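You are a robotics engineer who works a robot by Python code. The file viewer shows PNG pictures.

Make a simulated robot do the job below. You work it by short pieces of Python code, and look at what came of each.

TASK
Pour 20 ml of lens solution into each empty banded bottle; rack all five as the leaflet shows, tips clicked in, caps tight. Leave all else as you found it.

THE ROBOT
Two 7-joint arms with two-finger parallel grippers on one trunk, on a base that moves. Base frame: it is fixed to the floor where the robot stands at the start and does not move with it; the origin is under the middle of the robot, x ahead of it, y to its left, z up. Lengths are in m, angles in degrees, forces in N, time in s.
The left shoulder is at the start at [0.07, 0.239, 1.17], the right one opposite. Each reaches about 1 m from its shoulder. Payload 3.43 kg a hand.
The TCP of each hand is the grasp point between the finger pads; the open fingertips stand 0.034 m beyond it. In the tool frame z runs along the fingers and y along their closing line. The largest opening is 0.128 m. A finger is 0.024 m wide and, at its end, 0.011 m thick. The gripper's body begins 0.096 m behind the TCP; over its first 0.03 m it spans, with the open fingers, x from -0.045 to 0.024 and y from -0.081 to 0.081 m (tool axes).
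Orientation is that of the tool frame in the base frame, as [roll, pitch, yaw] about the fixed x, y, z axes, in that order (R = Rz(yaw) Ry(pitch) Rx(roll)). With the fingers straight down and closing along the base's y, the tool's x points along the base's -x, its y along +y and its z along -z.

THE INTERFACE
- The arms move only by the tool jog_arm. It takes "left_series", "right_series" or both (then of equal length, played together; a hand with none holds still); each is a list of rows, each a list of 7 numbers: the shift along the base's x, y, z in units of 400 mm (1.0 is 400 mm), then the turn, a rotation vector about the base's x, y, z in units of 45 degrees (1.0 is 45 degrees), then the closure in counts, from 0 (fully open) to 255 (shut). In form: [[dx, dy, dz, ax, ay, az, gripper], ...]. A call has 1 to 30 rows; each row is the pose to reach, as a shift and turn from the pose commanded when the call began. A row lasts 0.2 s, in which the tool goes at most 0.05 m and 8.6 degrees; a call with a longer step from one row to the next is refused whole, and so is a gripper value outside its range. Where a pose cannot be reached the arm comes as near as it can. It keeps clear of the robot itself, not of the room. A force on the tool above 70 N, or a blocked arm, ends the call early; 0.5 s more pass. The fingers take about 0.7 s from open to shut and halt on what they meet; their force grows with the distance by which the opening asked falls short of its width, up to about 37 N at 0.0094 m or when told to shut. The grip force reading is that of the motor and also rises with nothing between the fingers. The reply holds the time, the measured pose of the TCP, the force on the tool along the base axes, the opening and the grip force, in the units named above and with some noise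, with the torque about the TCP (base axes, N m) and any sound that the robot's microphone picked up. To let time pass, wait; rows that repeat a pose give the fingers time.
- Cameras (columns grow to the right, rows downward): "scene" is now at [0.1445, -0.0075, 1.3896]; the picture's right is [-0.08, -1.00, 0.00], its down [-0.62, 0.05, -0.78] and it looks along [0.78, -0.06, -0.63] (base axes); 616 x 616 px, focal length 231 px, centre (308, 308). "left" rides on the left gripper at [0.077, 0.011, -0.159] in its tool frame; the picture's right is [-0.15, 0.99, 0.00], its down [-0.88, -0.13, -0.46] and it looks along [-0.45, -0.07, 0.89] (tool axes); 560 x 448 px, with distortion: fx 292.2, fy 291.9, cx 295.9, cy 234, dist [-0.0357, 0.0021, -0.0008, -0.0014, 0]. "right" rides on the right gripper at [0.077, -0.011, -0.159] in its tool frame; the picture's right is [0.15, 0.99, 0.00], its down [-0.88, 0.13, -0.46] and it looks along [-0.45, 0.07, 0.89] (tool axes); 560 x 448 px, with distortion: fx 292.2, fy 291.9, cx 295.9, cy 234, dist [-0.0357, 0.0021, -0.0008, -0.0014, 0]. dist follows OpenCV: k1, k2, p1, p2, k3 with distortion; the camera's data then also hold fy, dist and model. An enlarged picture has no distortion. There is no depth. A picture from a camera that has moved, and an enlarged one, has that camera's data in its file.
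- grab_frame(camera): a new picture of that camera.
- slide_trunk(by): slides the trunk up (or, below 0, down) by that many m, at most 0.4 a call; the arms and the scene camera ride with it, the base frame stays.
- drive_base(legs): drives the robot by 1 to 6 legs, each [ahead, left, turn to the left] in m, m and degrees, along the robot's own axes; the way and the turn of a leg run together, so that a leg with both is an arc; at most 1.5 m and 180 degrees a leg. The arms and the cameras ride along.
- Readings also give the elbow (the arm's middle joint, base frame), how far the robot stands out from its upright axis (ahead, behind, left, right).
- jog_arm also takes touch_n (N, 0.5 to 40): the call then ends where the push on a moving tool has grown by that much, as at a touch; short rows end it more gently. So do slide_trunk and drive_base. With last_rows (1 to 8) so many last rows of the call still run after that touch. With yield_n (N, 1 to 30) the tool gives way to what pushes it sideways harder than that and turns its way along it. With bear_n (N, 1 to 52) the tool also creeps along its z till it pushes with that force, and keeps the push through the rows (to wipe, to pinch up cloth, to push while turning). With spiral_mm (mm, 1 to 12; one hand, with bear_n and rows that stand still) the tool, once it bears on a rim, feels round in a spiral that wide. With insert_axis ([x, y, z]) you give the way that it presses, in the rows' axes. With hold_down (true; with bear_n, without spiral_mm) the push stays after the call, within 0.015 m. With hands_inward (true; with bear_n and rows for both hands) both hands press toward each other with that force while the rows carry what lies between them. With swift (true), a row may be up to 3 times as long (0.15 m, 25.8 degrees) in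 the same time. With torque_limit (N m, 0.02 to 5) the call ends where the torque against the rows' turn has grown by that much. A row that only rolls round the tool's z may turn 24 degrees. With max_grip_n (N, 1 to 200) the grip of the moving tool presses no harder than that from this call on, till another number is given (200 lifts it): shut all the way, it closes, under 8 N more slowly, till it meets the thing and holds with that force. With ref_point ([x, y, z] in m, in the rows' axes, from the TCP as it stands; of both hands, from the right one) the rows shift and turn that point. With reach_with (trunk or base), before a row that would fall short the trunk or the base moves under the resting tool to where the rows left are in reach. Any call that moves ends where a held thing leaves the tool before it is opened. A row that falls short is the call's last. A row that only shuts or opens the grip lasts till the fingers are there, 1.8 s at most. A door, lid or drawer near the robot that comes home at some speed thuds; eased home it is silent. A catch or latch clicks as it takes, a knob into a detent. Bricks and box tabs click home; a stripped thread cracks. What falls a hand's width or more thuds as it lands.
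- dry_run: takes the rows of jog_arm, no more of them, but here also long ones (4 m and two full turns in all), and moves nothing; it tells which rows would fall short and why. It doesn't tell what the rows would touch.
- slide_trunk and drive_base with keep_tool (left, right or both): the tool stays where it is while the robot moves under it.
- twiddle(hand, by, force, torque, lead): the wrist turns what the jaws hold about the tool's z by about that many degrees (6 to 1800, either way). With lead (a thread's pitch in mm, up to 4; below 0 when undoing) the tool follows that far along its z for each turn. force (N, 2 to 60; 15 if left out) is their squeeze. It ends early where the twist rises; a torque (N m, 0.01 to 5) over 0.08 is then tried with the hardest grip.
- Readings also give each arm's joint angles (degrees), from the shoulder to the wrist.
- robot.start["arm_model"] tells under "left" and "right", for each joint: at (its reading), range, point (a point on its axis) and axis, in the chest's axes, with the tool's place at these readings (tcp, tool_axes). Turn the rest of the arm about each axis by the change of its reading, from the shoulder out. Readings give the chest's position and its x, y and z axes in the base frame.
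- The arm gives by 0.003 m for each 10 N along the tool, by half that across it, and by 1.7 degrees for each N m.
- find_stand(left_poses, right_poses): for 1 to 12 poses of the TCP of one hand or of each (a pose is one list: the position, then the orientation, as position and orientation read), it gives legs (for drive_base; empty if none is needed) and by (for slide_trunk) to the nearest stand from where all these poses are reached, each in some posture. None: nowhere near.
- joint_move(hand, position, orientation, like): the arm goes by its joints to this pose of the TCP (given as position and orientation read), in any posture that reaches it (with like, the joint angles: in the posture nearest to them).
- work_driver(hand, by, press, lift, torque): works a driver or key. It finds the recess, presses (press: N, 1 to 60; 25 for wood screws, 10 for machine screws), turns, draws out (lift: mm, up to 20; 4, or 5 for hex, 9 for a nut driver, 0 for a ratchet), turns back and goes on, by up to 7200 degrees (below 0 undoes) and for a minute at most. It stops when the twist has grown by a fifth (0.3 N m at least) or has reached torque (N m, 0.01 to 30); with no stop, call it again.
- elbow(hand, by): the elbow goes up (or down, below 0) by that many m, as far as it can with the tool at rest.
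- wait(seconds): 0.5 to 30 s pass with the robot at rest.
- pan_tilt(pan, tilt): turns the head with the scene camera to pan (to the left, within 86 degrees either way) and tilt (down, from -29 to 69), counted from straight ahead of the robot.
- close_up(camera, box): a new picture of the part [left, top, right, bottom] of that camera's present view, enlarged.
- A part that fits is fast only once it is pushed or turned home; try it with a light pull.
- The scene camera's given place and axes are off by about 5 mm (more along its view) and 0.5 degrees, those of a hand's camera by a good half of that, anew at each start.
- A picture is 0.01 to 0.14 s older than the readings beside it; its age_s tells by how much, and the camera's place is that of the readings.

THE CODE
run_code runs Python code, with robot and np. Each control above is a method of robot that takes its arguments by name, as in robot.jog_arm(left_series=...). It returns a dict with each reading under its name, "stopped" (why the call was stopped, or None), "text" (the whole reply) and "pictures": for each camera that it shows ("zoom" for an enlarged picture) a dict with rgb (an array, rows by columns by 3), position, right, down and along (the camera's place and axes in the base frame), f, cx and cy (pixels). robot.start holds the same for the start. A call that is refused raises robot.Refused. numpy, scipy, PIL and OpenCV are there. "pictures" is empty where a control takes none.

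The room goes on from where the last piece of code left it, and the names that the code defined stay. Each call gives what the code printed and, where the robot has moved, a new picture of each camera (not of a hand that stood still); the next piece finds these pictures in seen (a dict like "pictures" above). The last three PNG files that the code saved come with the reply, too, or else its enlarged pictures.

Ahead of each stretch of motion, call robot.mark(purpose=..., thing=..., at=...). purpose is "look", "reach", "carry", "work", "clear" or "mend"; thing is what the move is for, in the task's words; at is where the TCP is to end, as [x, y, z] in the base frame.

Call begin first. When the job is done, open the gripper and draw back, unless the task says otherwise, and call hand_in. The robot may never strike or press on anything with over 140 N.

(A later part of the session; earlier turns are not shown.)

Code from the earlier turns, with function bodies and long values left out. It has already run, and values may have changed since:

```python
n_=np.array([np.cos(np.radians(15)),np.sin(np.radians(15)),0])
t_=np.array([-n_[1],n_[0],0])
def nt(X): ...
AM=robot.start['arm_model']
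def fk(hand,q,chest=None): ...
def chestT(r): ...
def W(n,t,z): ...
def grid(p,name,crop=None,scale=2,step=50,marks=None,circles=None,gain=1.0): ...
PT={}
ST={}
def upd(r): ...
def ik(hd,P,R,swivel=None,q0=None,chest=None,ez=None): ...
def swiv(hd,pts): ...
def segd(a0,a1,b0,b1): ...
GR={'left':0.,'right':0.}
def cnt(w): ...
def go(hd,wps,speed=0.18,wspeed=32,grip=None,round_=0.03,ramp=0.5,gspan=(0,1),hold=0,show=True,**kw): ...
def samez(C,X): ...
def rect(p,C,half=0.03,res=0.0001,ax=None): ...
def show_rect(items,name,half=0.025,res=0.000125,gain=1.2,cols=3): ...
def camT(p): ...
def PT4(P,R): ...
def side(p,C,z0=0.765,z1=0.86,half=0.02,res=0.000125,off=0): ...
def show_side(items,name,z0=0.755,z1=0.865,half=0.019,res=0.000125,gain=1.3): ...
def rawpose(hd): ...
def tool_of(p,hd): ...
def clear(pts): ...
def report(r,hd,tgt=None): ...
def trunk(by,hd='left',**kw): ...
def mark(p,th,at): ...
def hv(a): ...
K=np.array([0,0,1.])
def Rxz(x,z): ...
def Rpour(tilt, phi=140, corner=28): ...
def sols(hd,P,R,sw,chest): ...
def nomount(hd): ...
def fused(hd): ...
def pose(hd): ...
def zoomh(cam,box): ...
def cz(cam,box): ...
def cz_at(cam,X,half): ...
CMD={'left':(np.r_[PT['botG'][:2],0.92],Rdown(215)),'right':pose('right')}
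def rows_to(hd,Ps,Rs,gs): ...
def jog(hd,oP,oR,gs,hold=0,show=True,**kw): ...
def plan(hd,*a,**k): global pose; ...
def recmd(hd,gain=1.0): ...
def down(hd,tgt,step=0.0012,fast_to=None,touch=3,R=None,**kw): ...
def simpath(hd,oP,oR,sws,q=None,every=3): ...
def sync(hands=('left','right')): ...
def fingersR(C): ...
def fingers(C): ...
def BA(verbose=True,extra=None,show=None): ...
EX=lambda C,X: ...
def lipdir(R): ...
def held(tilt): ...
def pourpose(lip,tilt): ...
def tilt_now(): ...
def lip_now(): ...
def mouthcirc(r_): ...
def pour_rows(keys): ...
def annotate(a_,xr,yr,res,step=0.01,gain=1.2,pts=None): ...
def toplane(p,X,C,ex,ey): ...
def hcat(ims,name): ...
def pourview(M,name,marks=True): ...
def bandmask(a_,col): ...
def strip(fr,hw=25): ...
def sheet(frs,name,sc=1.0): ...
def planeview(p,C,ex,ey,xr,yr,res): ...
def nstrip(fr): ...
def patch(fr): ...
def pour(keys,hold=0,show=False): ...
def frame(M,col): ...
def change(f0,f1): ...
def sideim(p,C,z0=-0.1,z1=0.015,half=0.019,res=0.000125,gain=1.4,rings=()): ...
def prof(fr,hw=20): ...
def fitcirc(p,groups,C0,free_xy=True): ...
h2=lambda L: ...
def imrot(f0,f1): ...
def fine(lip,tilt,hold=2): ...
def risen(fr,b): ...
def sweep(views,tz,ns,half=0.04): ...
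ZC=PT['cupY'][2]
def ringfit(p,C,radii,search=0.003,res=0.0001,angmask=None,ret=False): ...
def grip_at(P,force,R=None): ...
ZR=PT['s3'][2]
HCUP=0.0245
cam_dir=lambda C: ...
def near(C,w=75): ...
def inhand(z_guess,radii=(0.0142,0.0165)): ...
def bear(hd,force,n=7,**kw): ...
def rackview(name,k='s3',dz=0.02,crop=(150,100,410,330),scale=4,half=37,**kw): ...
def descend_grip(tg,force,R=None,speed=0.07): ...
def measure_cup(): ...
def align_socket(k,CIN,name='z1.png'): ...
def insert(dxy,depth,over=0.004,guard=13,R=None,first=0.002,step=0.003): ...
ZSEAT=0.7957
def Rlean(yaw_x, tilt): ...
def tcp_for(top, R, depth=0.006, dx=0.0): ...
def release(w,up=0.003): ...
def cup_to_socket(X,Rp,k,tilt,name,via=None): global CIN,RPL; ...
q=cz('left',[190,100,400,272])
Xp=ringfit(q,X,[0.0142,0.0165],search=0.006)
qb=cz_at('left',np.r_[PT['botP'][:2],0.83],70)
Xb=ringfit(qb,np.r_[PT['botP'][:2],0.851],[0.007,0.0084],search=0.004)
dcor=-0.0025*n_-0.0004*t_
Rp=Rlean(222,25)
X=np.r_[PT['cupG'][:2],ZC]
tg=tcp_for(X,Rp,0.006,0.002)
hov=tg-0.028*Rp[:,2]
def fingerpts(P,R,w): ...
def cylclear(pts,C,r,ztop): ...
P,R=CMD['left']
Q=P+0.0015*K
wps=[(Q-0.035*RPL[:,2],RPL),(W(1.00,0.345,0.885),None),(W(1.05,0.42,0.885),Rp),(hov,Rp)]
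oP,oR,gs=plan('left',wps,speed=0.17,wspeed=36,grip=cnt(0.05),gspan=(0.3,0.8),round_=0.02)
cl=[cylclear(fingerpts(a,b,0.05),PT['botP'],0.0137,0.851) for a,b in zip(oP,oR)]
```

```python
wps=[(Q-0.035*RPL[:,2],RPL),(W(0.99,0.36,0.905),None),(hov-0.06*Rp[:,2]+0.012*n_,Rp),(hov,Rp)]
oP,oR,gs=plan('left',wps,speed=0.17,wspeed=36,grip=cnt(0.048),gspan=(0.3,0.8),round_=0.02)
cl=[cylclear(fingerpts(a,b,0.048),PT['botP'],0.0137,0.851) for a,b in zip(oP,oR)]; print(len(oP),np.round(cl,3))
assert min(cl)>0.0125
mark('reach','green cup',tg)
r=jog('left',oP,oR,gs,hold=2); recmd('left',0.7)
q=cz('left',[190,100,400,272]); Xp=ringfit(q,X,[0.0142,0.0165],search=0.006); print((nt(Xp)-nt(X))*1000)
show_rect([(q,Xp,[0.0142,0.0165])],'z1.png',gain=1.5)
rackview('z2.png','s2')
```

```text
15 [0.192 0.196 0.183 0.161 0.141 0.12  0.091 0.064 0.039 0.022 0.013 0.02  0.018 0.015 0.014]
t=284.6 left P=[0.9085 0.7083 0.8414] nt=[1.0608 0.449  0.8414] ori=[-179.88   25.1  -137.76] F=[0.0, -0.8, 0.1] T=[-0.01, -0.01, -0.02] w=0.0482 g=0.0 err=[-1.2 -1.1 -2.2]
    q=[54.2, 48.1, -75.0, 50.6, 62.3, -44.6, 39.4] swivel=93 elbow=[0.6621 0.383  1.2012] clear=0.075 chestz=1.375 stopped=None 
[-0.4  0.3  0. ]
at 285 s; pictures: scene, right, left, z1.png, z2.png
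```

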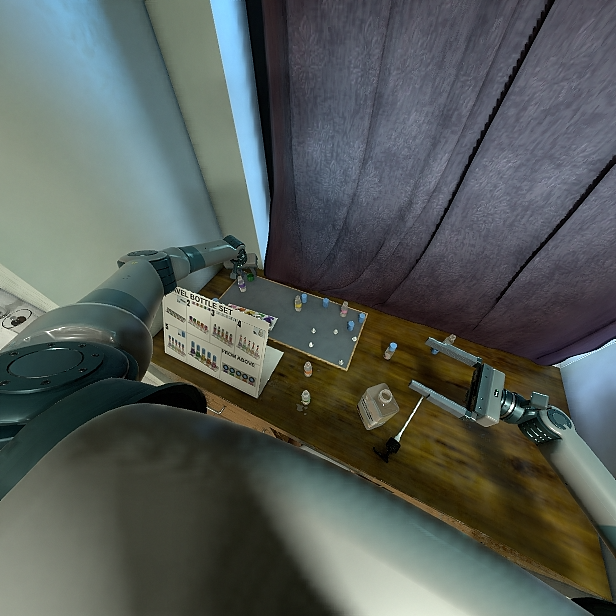

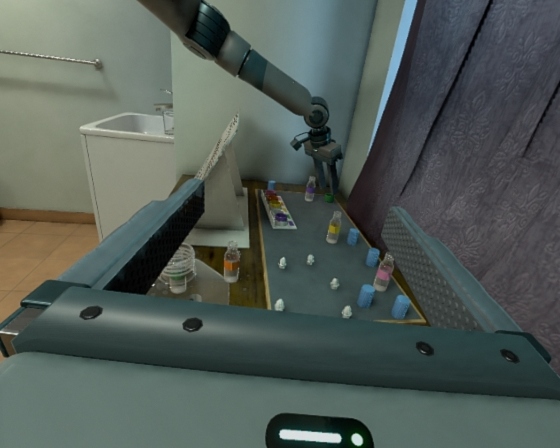

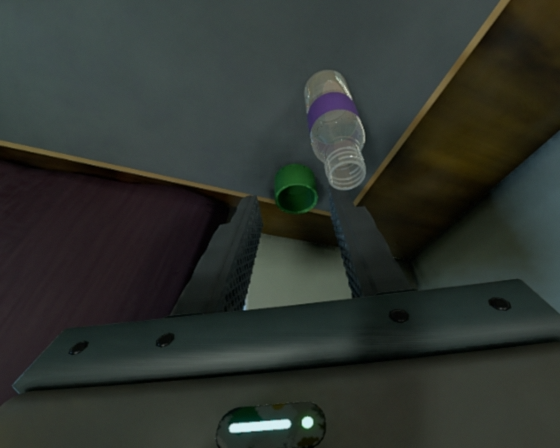

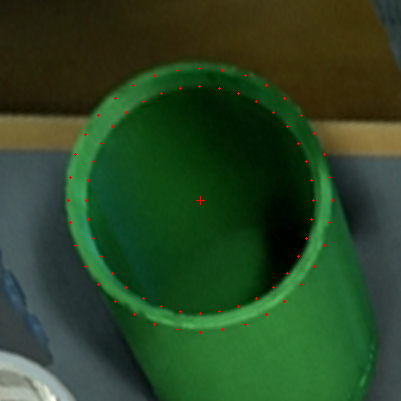

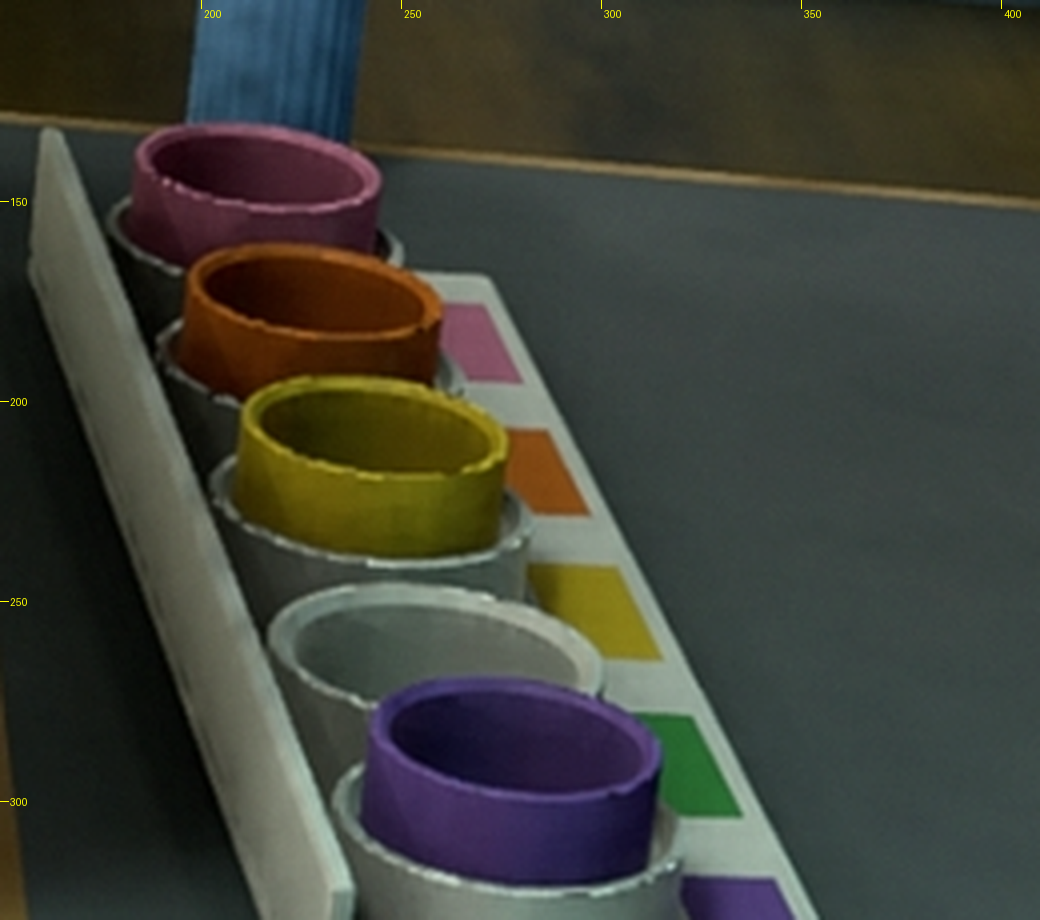

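```python
for k,dn in zip(['s1','s2','s3','s4','s5'],[-0.004,-0.0032,-0.0022,-0.0012,-0.0003]): PT[k]=PT[k]+dn*n_
Xp2=Xp+0.0004*n_+0.0002*t_
tg=tcp_for(Xp2,Rp,0.006,0.002)
RPL=Rlean(288,25); hover=np.r_[PT['s2'][:2],ZR+0.007+HCUP]-RPL@np.array([0.001,0,0.027])
via=[(W(1.06,0.385,0.862),Rp)]
keep=CMD['left']; CMD['left']=(tg,Rp)
oP,oR,gs=plan('left',[(tg+0.03*K-0.008*n_,Rp)]+via+[(hover+0.03*K,RPL),(hover,None)],speed=0.16,round_=0.015); CMD['left']=keep
cl=[cylclear(fingerpts(a,b,0.033),PT['botP'],0.0137,0.851) for a,b in zip(oP,oR)]; print(len(oP),np.round(cl,3))
assert min(cl)>0.011
d_=cup_to_socket(Xp2,Rp,'s2',25,'green cup',via=via)
rackview('z2.png','s2')
```

```text
17 [0.015 0.019 0.013 0.027 0.04  0.04  0.042 0.053 0.069 0.088 0.104 0.116 0.129 0.144 0.156 0.157 0.157]
t=287.8 left P=[0.9199 0.7188 0.8168] nt=[1.0746 0.4562 0.8168] ori=[-179.87   25.25 -138.41] F=[-0.4, -0.6, 0.3] T=[-0.01, 0.0, -0.07] w=0.0325 g=21.8 err=[ 1.6  1.1 -1.4]
    q=[53.8, 42.6, -73.2, 38.3, 66.8, -41.2, 29.7] swivel=91 elbow=[0.6829 0.3519 1.1843] clear=0.063 chestz=1.375 stopped=None 
cup top in tool [ 0.328  -0.3586 26.6449]
t=292.4 left P=[0.7767 0.5061 0.847 ] nt=[0.8813 0.2878 0.847 ] ori=[179.96  25.05 -72.09] F=[-0.3, -0.1, -0.8] T=[0.03, -0.01, 0.0] w=0.0325 g=22.0 err=[-1.  -1.2  4.6]
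    q=[44.7, 48.6, -71.1, 91.9, 43.1, -93.1, 137.8] swivel=84 elbow=[0.6297 0.385  1.1659] clear=0.042 chestz=1.3757 stopped=None 
s2 socket vs map [-0.5  0.2  0. ] cup in tool [ 0.4998 -0.1487 26.5647] socket-cup [  0.9   1.3 -36.1]
at 292 s; pictures: scene, right, left, z1.png, z2.png
```

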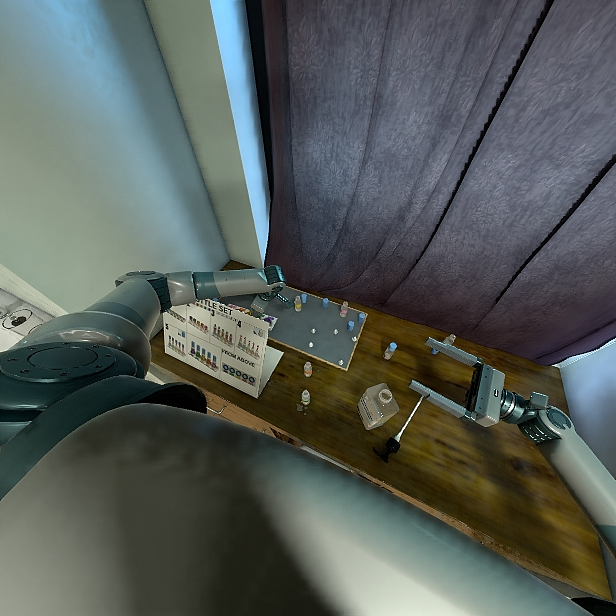

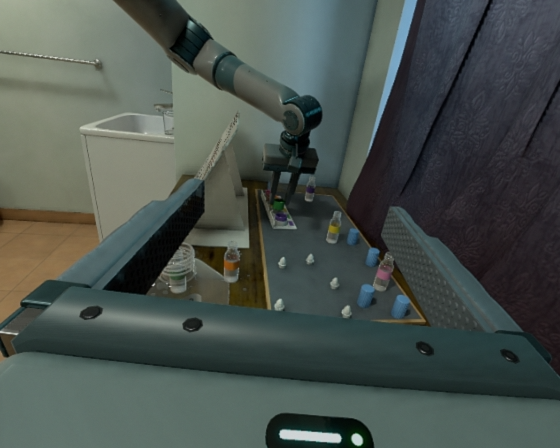

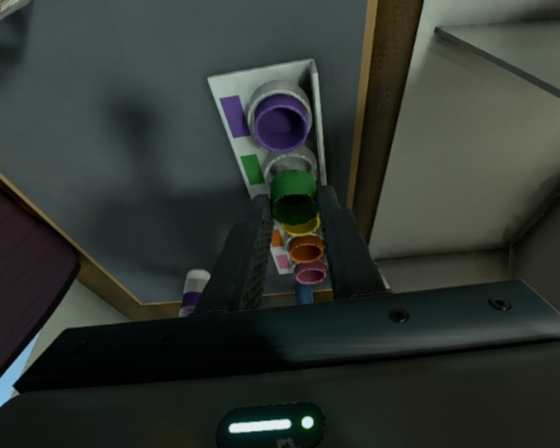

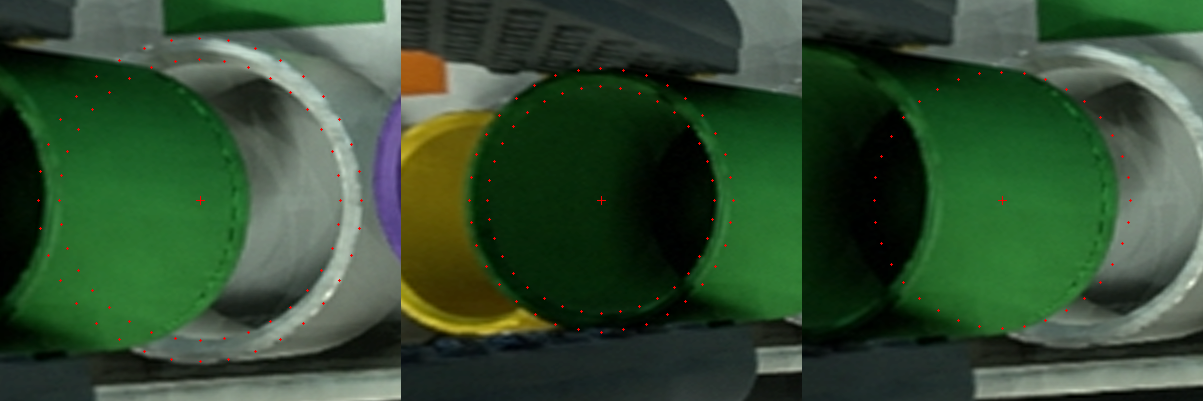

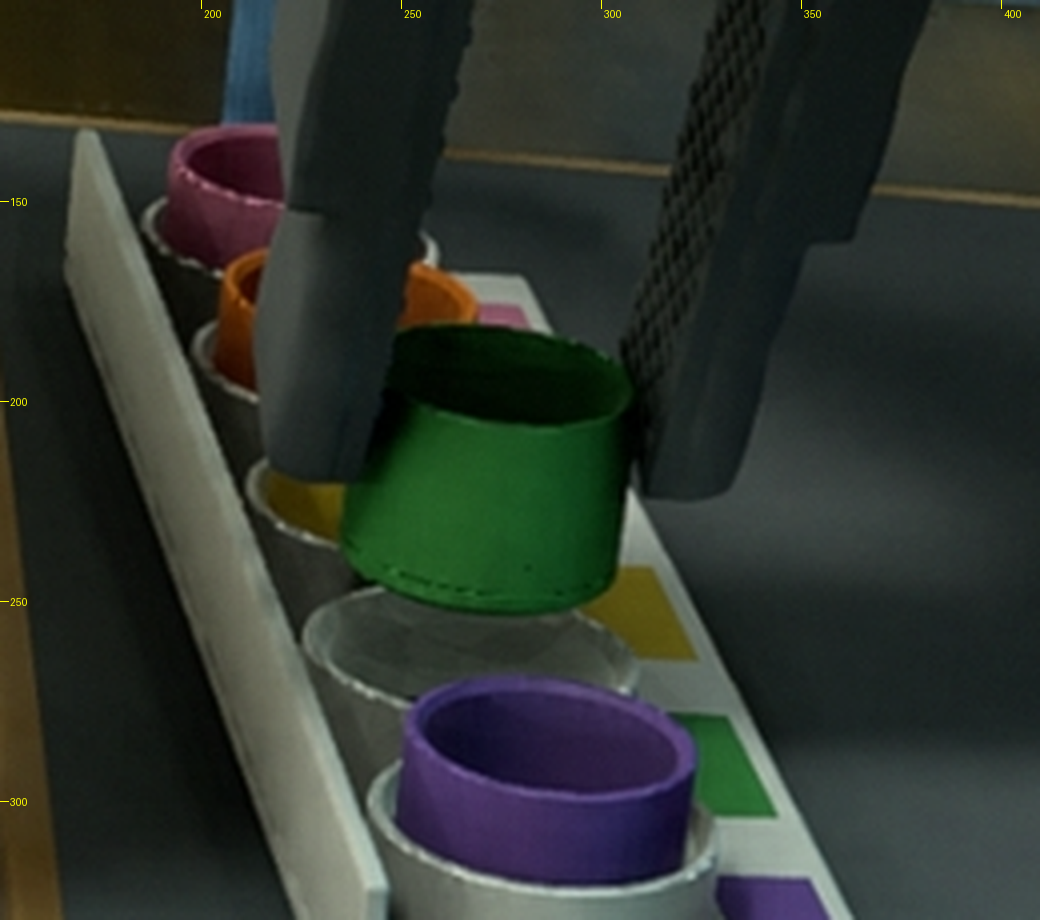

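```python
dcor=0.0007*n_+0.0004*t_
mark('carry','green cup',CMD['left'][0]+dcor-0.018*K)
r=insert(dcor,0.0178,over=0.0,guard=5,R=RPL)
rackview('z2.png','s2')
q=cz('left',[170,60,420,260]); grid(q,'z1.png',scale=1.5,gain=1.4)
```

```text
t=294.3 left P=[0.7766 0.5063 0.8271] nt=[0.8812 0.288  0.8271] ori=[179.9   25.06 -72.11] F=[-0.2, -1.5, 0.3] T=[-0.02, 0.02, 0.02] w=0.0325 g=21.8 err=[-1.  -0.8 -0.7]
    q=[44.4, 47.6, -72.7, 89.1, 42.5, -90.5, 137.9] swivel=85 elbow=[0.6312 0.3812 1.1611] clear=0.029 chestz=1.3765 stopped=None 
   went down 19.8 of 17.8
at 294 s; pictures: scene, left, z2.png, z1.png
```

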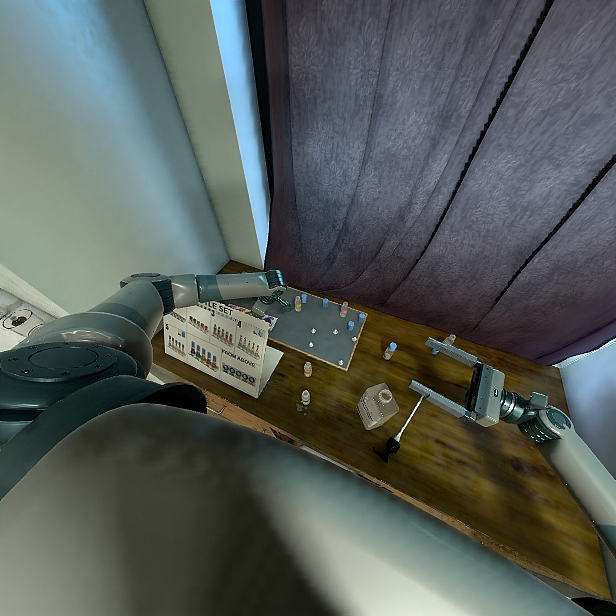

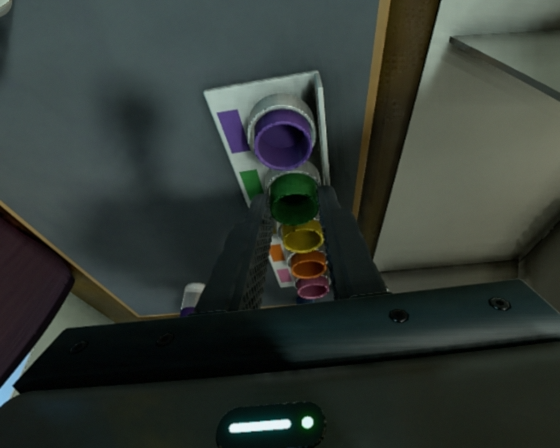

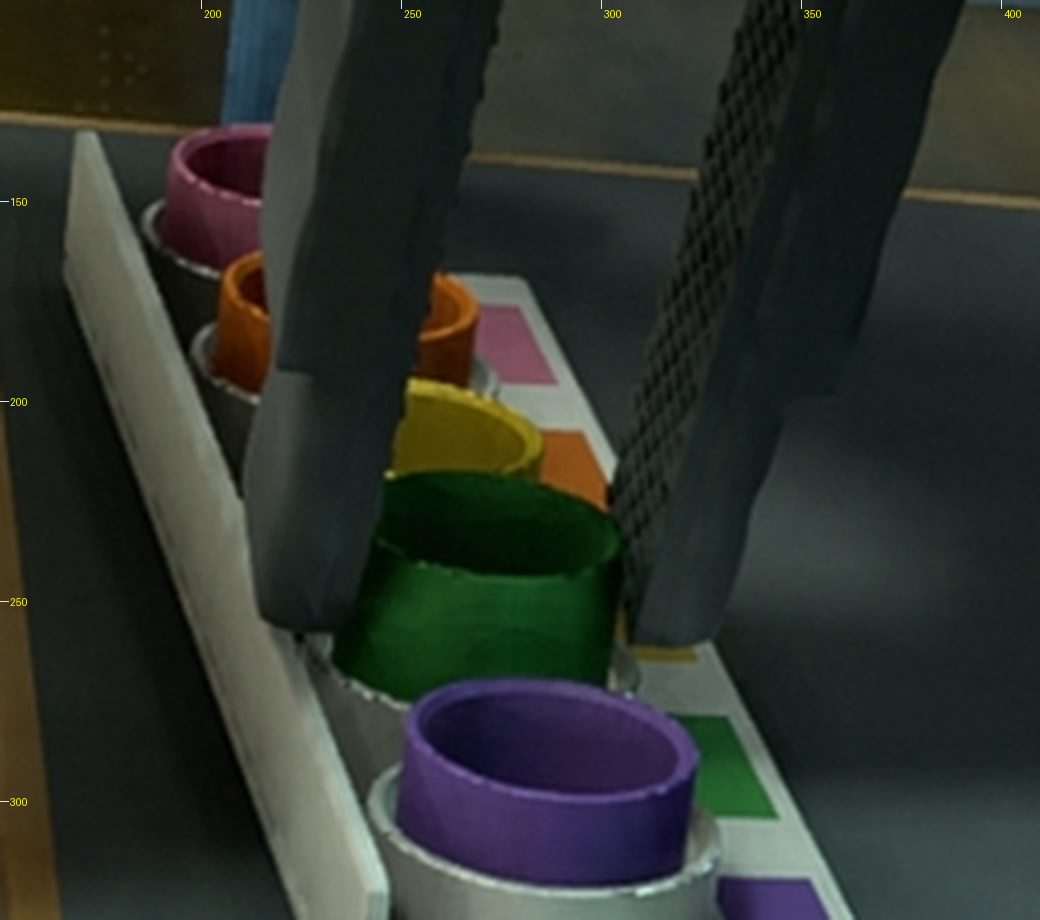

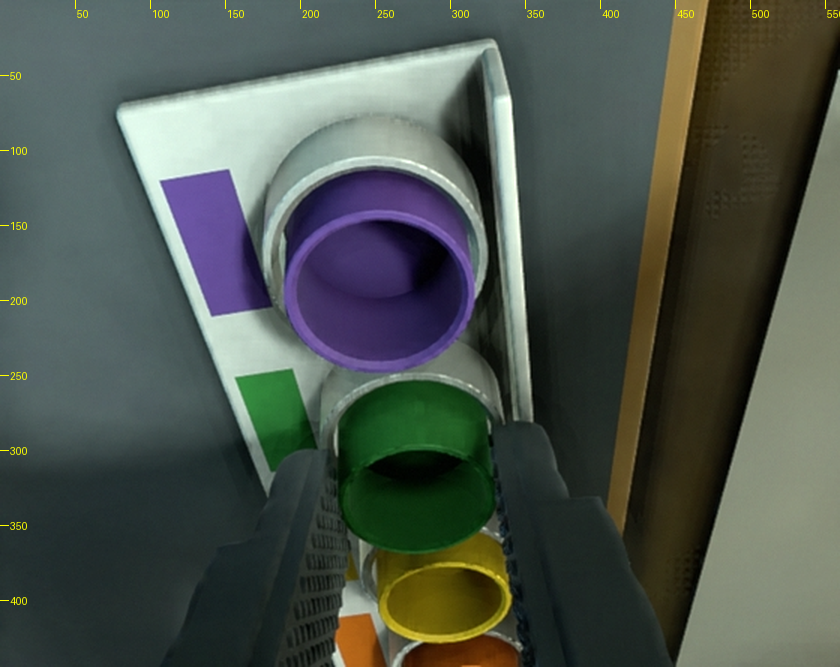

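```python
for yaw,tilt in[(218,0),(218,5),(218,10),(235,8),(250,10)]:
    R=Rlean(yaw,tilt); P=np.r_[PT['botP'][:2],0.836]; q,e,pts=ik('left',P,R,90); print(yaw,tilt,q.round(0),round(e,2),clear(pts))
print('right')
T,pts=fk('right',ST['right_joint angles'],chestT(ST)); print([nt(p) for p in pts])
for k in ['s1','s2','s3','s4','s5']:
    for tilt in (0,20,35):
        z=hv(110)*np.cos(np.radians(tilt))-K*np.sin(np.radians(tilt)); tip=np.r_[PT[k][:2],0.815]; P=tip-0.024*z; wr=P-0.236*z
        print(k,tilt,round(np.linalg.norm(wr-pts[1]),3),end=' | ')
    print()
print(ST['chest position'],AM['right']['range'])
```

```text
218 0 [ 60.  32. -50.  10.  64. -68.  -3.] 1.57 0.107
218 5 [ 57.  43. -73.  33.  81. -62.  12.] 0.0 0.092
218 10 [ 54.  47. -71.  43.  76. -58.  20.] 0.0 0.082
235 8 [ 56.  45. -72.  40.  75. -61.  36.] 0.0 0.087
250 10 [ 56.  45. -73.  42.  71. -61.  55.] 0.0 0.086
right
[array([ 0.3967, -0.3139,  1.377 ]), array([ 0.3958, -0.39  ,  1.377 ]), array([ 0.4034, -0.4862,  1.2922]), array([ 0.4509, -0.7004,  1.0852]), array([ 0.5527, -0.6635,  1.055 ]), array([ 0.7463, -0.5421,  1.0403]), array([ 0.7557, -0.4879,  1.0405])]
s1 0 0.852 | s1 20 0.803 | s1 35 0.784 | 
s2 0 0.872 | s2 20 0.825 | s2 35 0.808 | 
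s3 0 0.894 | s3 20 0.849 | s3 35 0.834 | 
s4 0 0.917 | s4 20 0.874 | s4 35 0.862 | 
s5 0 0.942 | s5 20 0.902 | s5 35 0.891 | 
[0.3614, -0.0585, 1.3765] [[-66.0, 170.0], [-23.0, 147.0], [-147.0, 147.0], [2.0, 144.0], [-164.0, 164.0], [-115.0, 115.0], [-172.0, 172.0]]
at 294 s; pictures: none, as the robot has not moved
```

```python
P,R=CMD['left']; Q=P+0.0015*K
mark('clear','green cup',P+0.03*K)
jog('left',[Q,Q,Q],[R]*3,[GR['left'],cnt(0.042),cnt(0.042)],show=False)
Rp=Rlean(240,8); X=PT['botP'].copy()
def bot_tcp(X,R,zbase=0.768): return np.r_[X[:2],zbase+0.047]-0.021*R[:,2]
tg=bot_tcp(X,Rp); hov=tg+0.03*K
wps=[(Q-0.035*RPL[:,2],RPL),(W(0.95,0.38,0.905),None),(tg+0.072*K,Rp),(hov,Rp)]
oP,oR,gs=plan('left',wps,speed=0.16,wspeed=36,grip=cnt(0.052),gspan=(0.2,0.6),round_=0.015)
cl=[cylclear(fingerpts(a,b,0.052),PT['botP'],0.0137,0.851) for a,b in zip(oP,oR)]; print(len(oP),np.round(cl,3))
assert min(cl)>0.009
mark('reach','purple bottle',tg)
r=jog('left',oP,oR,gs,hold=2); recmd('left',0.8)
q=cz_at('left',X,50); Xm=ringfit(q,X,[0.007,0.0084],search=0.004); print((nt(Xm)-nt(X))*1000)
show_rect([(q,Xm,[0.007,0.0084])],'z1.png',half=0.02,gain=1.5)
rackview('z2.png','s2')
```

```text
12 [0.154 0.161 0.147 0.121 0.096 0.074 0.052 0.034 0.027 0.014 0.012 0.012]
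t=299.0 left P=[0.8568 0.6982 0.8654] nt=[1.0083 0.4526 0.8654] ori=[ 179.99    7.77 -120.13] F=[0.6, 0.1, 0.0] T=[0.01, 0.01, 0.02] w=0.0524 g=0.1 err=[ 1.7  0.6 -0.3]
    q=[55.2, 48.5, -66.8, 48.0, 70.0, -66.6, 44.7] swivel=86 elbow=[0.6647 0.3868 1.2113] clear=0.101 chestz=1.3752 stopped=None 
[0.6 0.5 0. ]
at 299 s; pictures: scene, right, left, z1.png, z2.png
```

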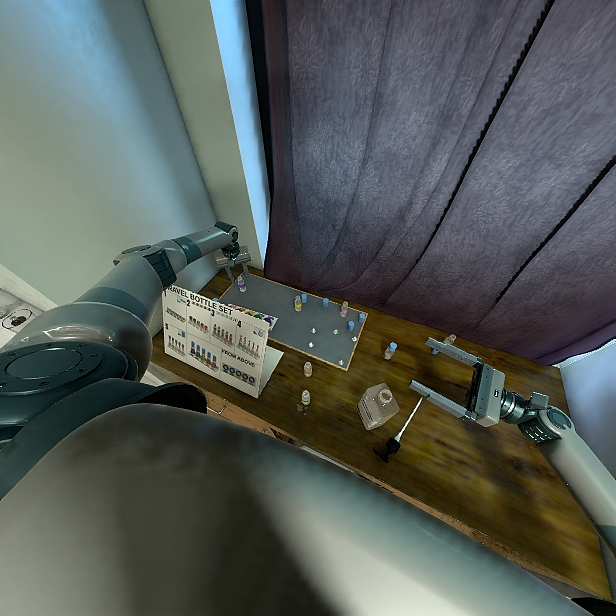

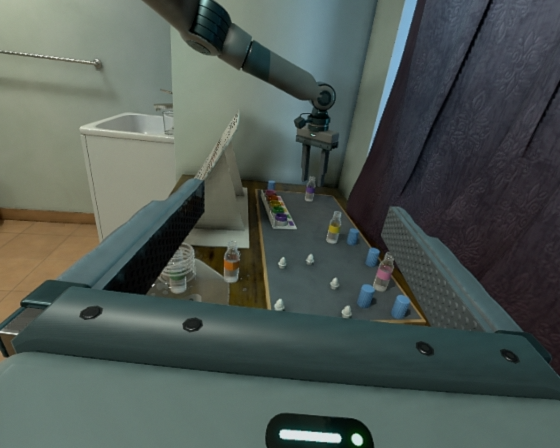

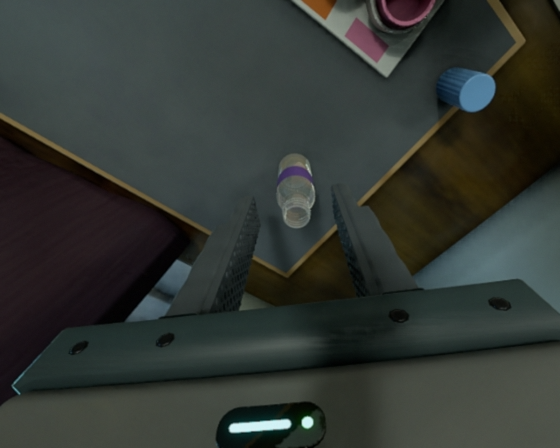

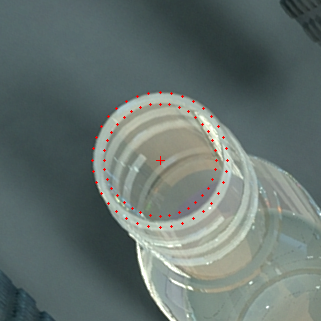

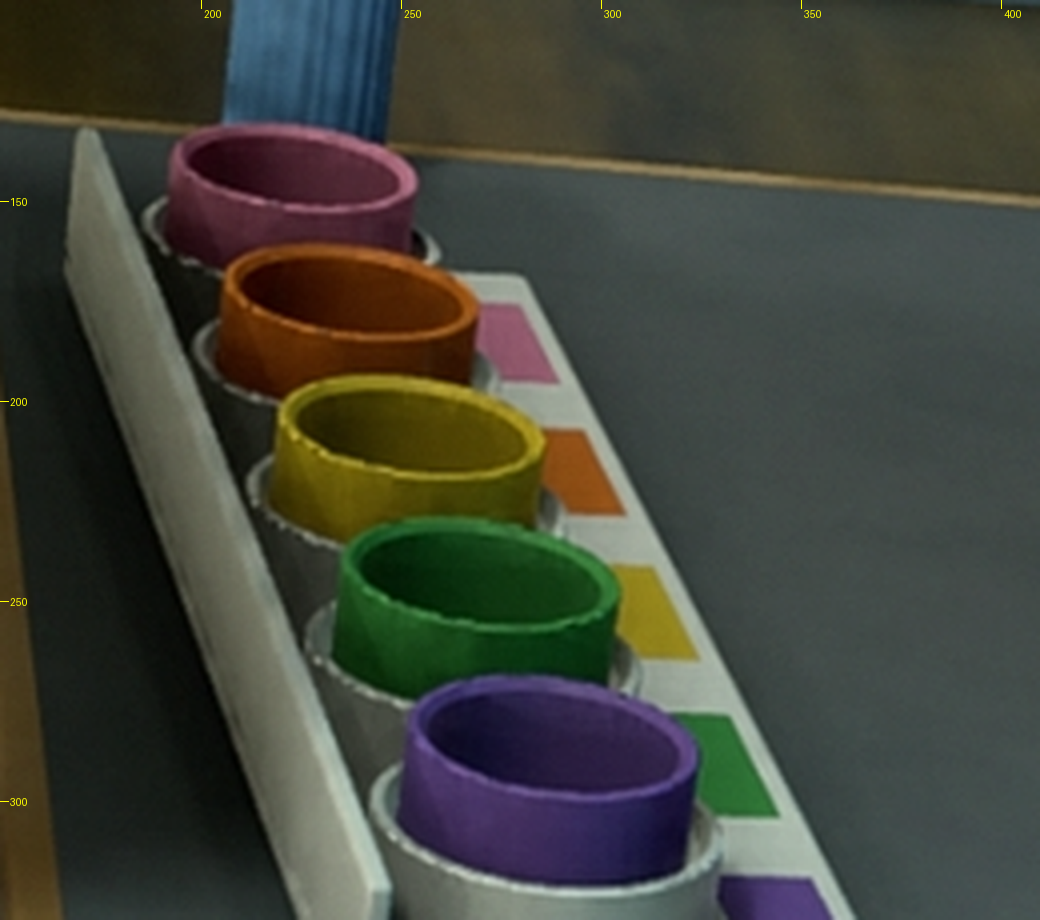

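```python
HB=0.083
qc=cz_at('left',np.r_[PT['cap5'][:2],0.8],45); C5=ringfit(qc,np.r_[PT['cap5'][:2],0.806],[0.0115],search=0.004); print('cap5',nt(C5),nt(PT['cap5']))
show_rect([(qc,C5,[0.0115])],'z3.png',half=0.02,gain=1.0)
def align_cup(k,BIN,BAX,name='z1.png'):
    q=cz('left',[180,70,410,270]); P,R=pose('left'); C=np.r_[PT[k][:2],ZSEAT]
    a0=np.arctan2(-(q['position']-C)@n_,-(q['position']-C)@t_)
    Ek=ringfit(q,C,[0.0142,0.0165],angmask=lambda th:np.cos(th-a0)>np.cos(np.radians(75)))
    Xm=ringfit(q,P+R@BIN,[0.007,0.0084],search=0.002); B=Xm-HB*(R@BAX)
    d_=Ek-B; print(k,'cup vs map',(nt(Ek)-nt(C))*1000,'mouth in tool',R.T@(Xm-P)*1000,'cup-bottom',nt(d_)*1000)
    show_rect([(q,Ek,[0.0142,0.0165]),(q,Xm,[0.007,0.0084]),(q,B+0.002*K,[0.0137])],name,half=0.025,res=0.000125,gain=1.4); return d_
def bottle_to_cup(Xm,Rp,k,tilt,name,zbase=0.768,via=None,lift=0.045,speed=0.15):
    global BIN,BAX,RPL
    tg=bot_tcp(Xm,Rp,zbase)
    r=descend_grip(tg,20,R=Rp); recmd('left',0.5)
    P,R=pose('left'); q=cz('left',[220,170,370,290]); Xc=ringfit(q,np.r_[Xm[:2],zbase+HB],[0.007,0.0084],search=0.003); BIN=R.T@(Xc-P); BAX=R.T@K; print('mouth in tool',BIN*1000)
    RPL=Rlean(288,tilt); hover=np.r_[PT[k][:2],ZSEAT+0.008+HB]-RPL@BIN
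    mark('carry',name,hover-0.031*K); P=CMD['left'][0]
    r=go('left',[(P+lift*K,Rp)]+(via or [])+[(hover+0.012*K+0.05*n_,RPL),(hover+0.012*K,RPL),(hover,None)],speed=speed,hold=2,round_=0.015); recmd('left',0.8)
    return align_cup(k,BIN,BAX)
d_=bottle_to_cup(Xm,Rp,'s1',8,'purple bottle')
rackview('z2.png','s2',dz=0.05,crop=(130,60,430,400),scale=3,half=45)
```

```text
cap5 [0.883  0.5116 0.806 ] [0.8827 0.5107 0.8061]
t=301.7 left P=[0.8553 0.6968 0.8359] nt=[1.0065 0.4517 0.8359] ori=[-179.96    7.99 -119.72] F=[-0.1, 0.6, -0.1] T=[-0.01, 0.01, -0.03] w=0.0268 g=18.1 err=[-0.2 -1.4  0.1]
    q=[53.5, 46.0, -66.2, 43.6, 69.6, -63.6, 43.1] swivel=85 elbow=[0.67   0.3732 1.1963] clear=0.082 chestz=1.3751 stopped=None 
mouth in tool [ -6.2141  -0.3423 -14.3829]
t=305.7 left P=[0.789  0.4723 0.8695] nt=[0.8843 0.252  0.8695] ori=[179.98   7.82 -72.08] F=[0.5, -0.1, -0.1] T=[0.03, 0.01, -0.01] w=0.0268 g=18.4 err=[-1.4  1.7 -2.1]
    q=[45.3, 53.0, -67.3, 95.4, 57.2, -83.7, 134.5] swivel=84 elbow=[0.6152 0.4093 1.1878] clear=0.073 chestz=1.3765 stopped=None 
s1 cup vs map [-0.6 -0.3  0. ] mouth in tool [ -5.7345  -0.0172 -14.4487] cup-bottom [ 0.7 -1.6 -5.9]
at 306 s; pictures: scene, right, left, z3.png, z1.png, z2.png
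```

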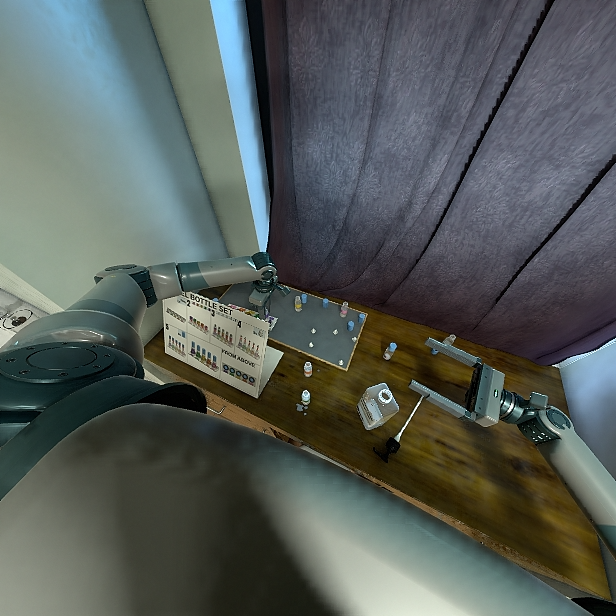

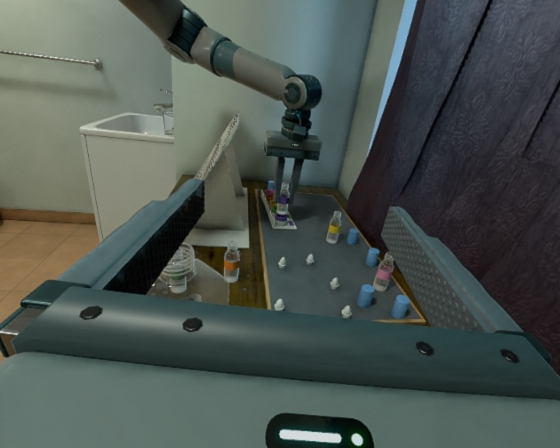

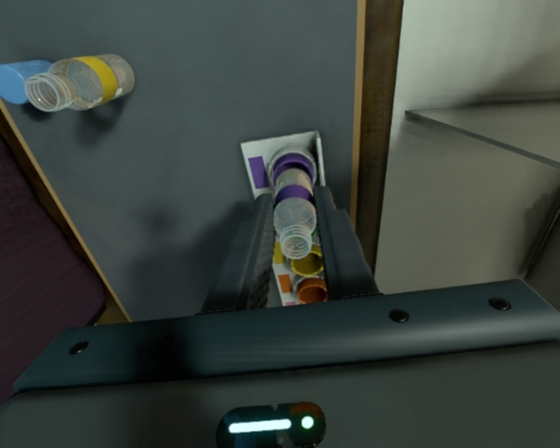

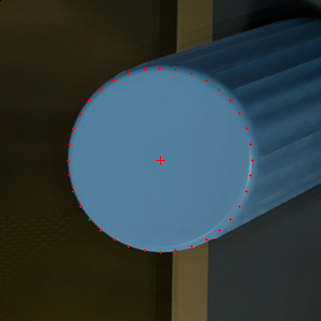

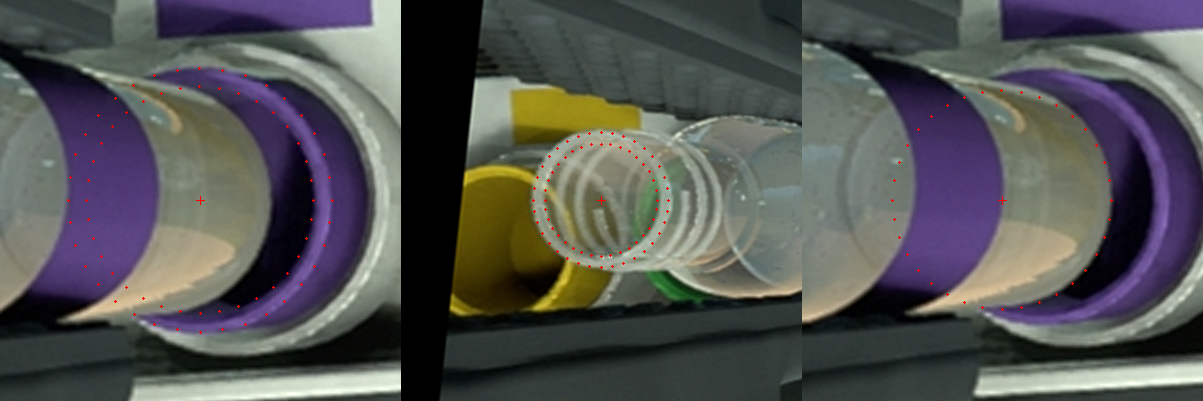

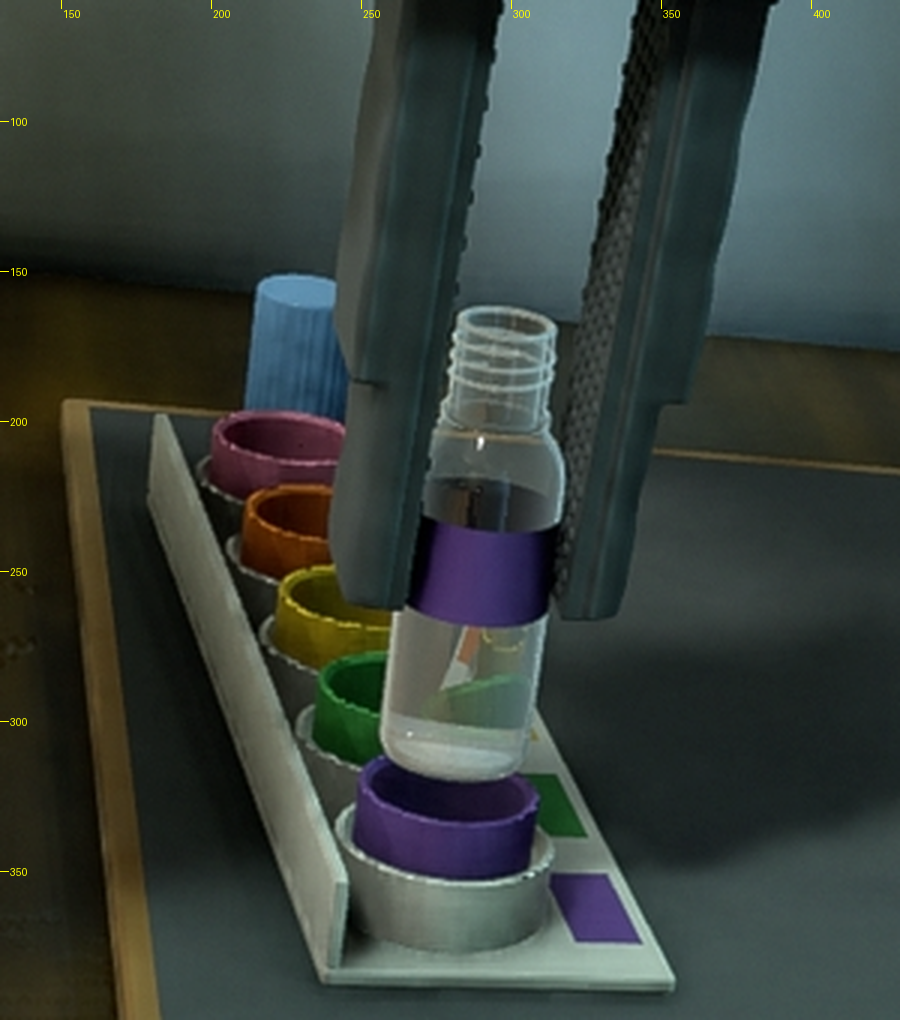

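```python
mark('carry','purple bottle',CMD['left'][0]+np.r_[d_[:2],-0.0285])
r=insert(d_,0.0285,over=0.003,guard=6,R=RPL,step=0.004)
P,R=pose('left'); print('mouth',nt(P+R@BIN))
rackview('z2.png','s2',dz=0.05,crop=(130,60,430,400),scale=3,half=45)
```

```text
t=308.3 left P=[0.7914 0.4698 0.8426] nt=[0.886  0.2489 0.8426] ori=[179.97   7.97 -71.96] F=[-0.9, 0.8, 0.1] T=[0.07, 0.02, 0.0] w=0.0268 g=18.0 err=[ 1.  -0.8  4.2]
    q=[43.7, 51.2, -67.6, 92.3, 55.5, -81.5, 133.8] swivel=84 elbow=[0.6165 0.4002 1.1746] clear=0.053 chestz=1.3765 stopped=stopped in row 11 (left hand): the force on the tool changed by as much as was asked; the commanded pose now lies on the row's line, as far along as the tool got ["stopped in row 11 (left hand): the force on the tool changed by as much as was asked; the commanded pose now lies on the row's line, as far along as the tool got"]
   went down 26.9 of 28.5
mouth [0.8862 0.2531 0.8577]
at 308 s; pictures: scene, left, z2.png
```

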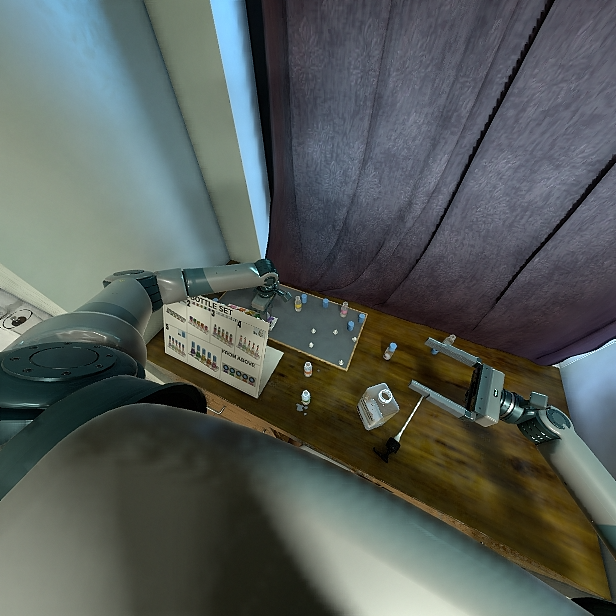

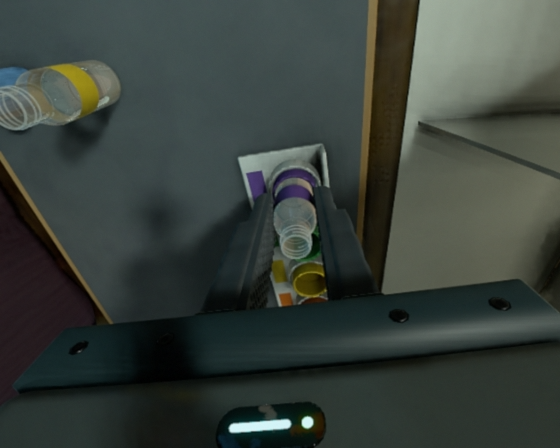

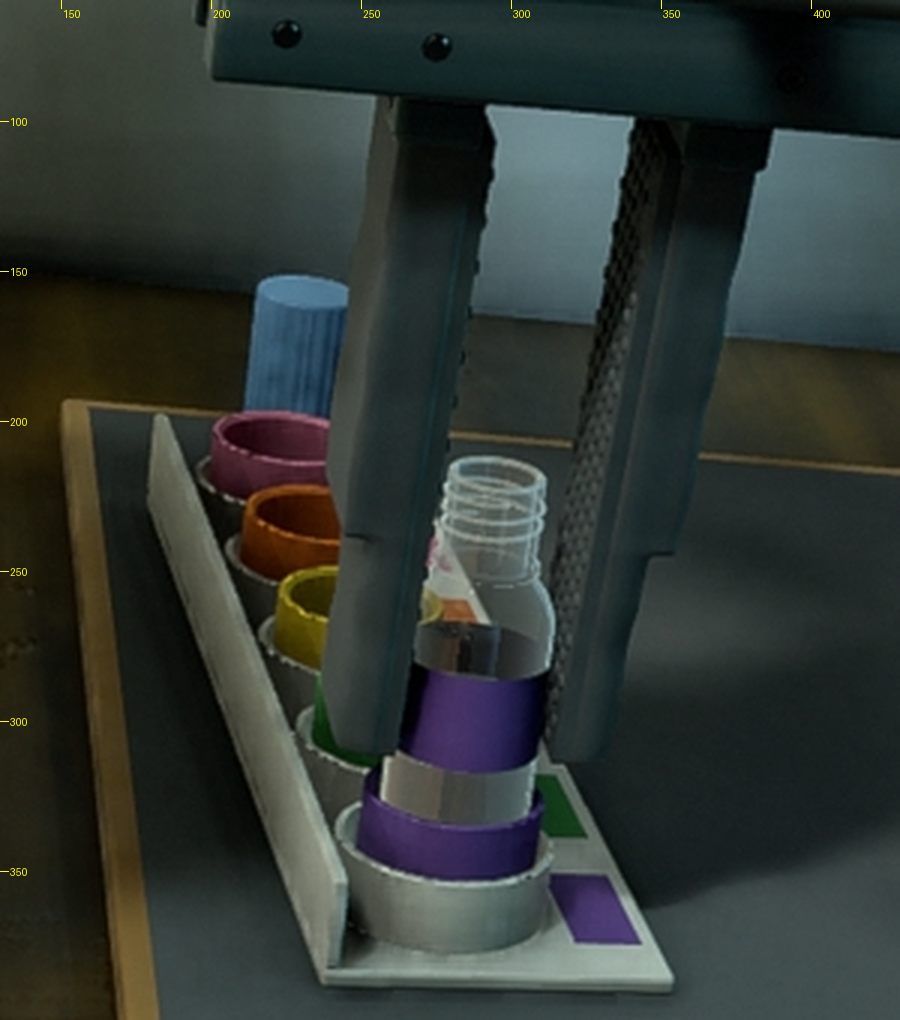

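```python
mark('work','purple bottle',CMD['left'][0]-0.002*K)
r=bear('left',14,n=6,insert_axis=[0,0,-1])
P,R=pose('left'); print('mouth',nt(P+R@BIN))
q=cz('left',[220,170,370,290]); Xc=ringfit(q,P+R@BIN,[0.007,0.0084],search=0.003); print(R.T@(Xc-P)*1000)
rackview('z2.png','s2',dz=0.05,crop=(130,60,430,400),scale=3,half=45)
qy=cz_at('left',np.r_[PT['botY'][:2],0.84],60); Xy=ringfit(qy,np.r_[PT['botY'][:2],0.851],[0.007,0.0084],search=0.005); print('botY',nt(Xy),nt(PT['botY']))
show_rect([(qy,Xy,[0.007,0.0084])],'z3.png',half=0.02,gain=1.3)
```

```text
t=309.6 left P=[0.7912 0.4695 0.8427] nt=[0.8858 0.2487 0.8427] ori=[179.96   8.15 -71.94] F=[-1.9, -0.1, 14.2] T=[0.13, 0.14, -0.01] w=0.0268 g=18.0 err=[-0.2 -0.3  0.1]
    q=[43.7, 50.9, -67.6, 91.8, 55.3, -81.6, 133.7] swivel=84 elbow=[0.6163 0.3986 1.1747] clear=0.053 chestz=1.377 stopped=None 
   moved mm [-0.2 -0.3  0.1]
mouth [0.8859 0.2528 0.8578]
[ -5.8399   0.0786 -14.4362]
botY [1.0027 0.1679 0.851 ] [1.0072 0.1678 0.851 ]
at 310 s; pictures: scene, right, z2.png, z3.png
```

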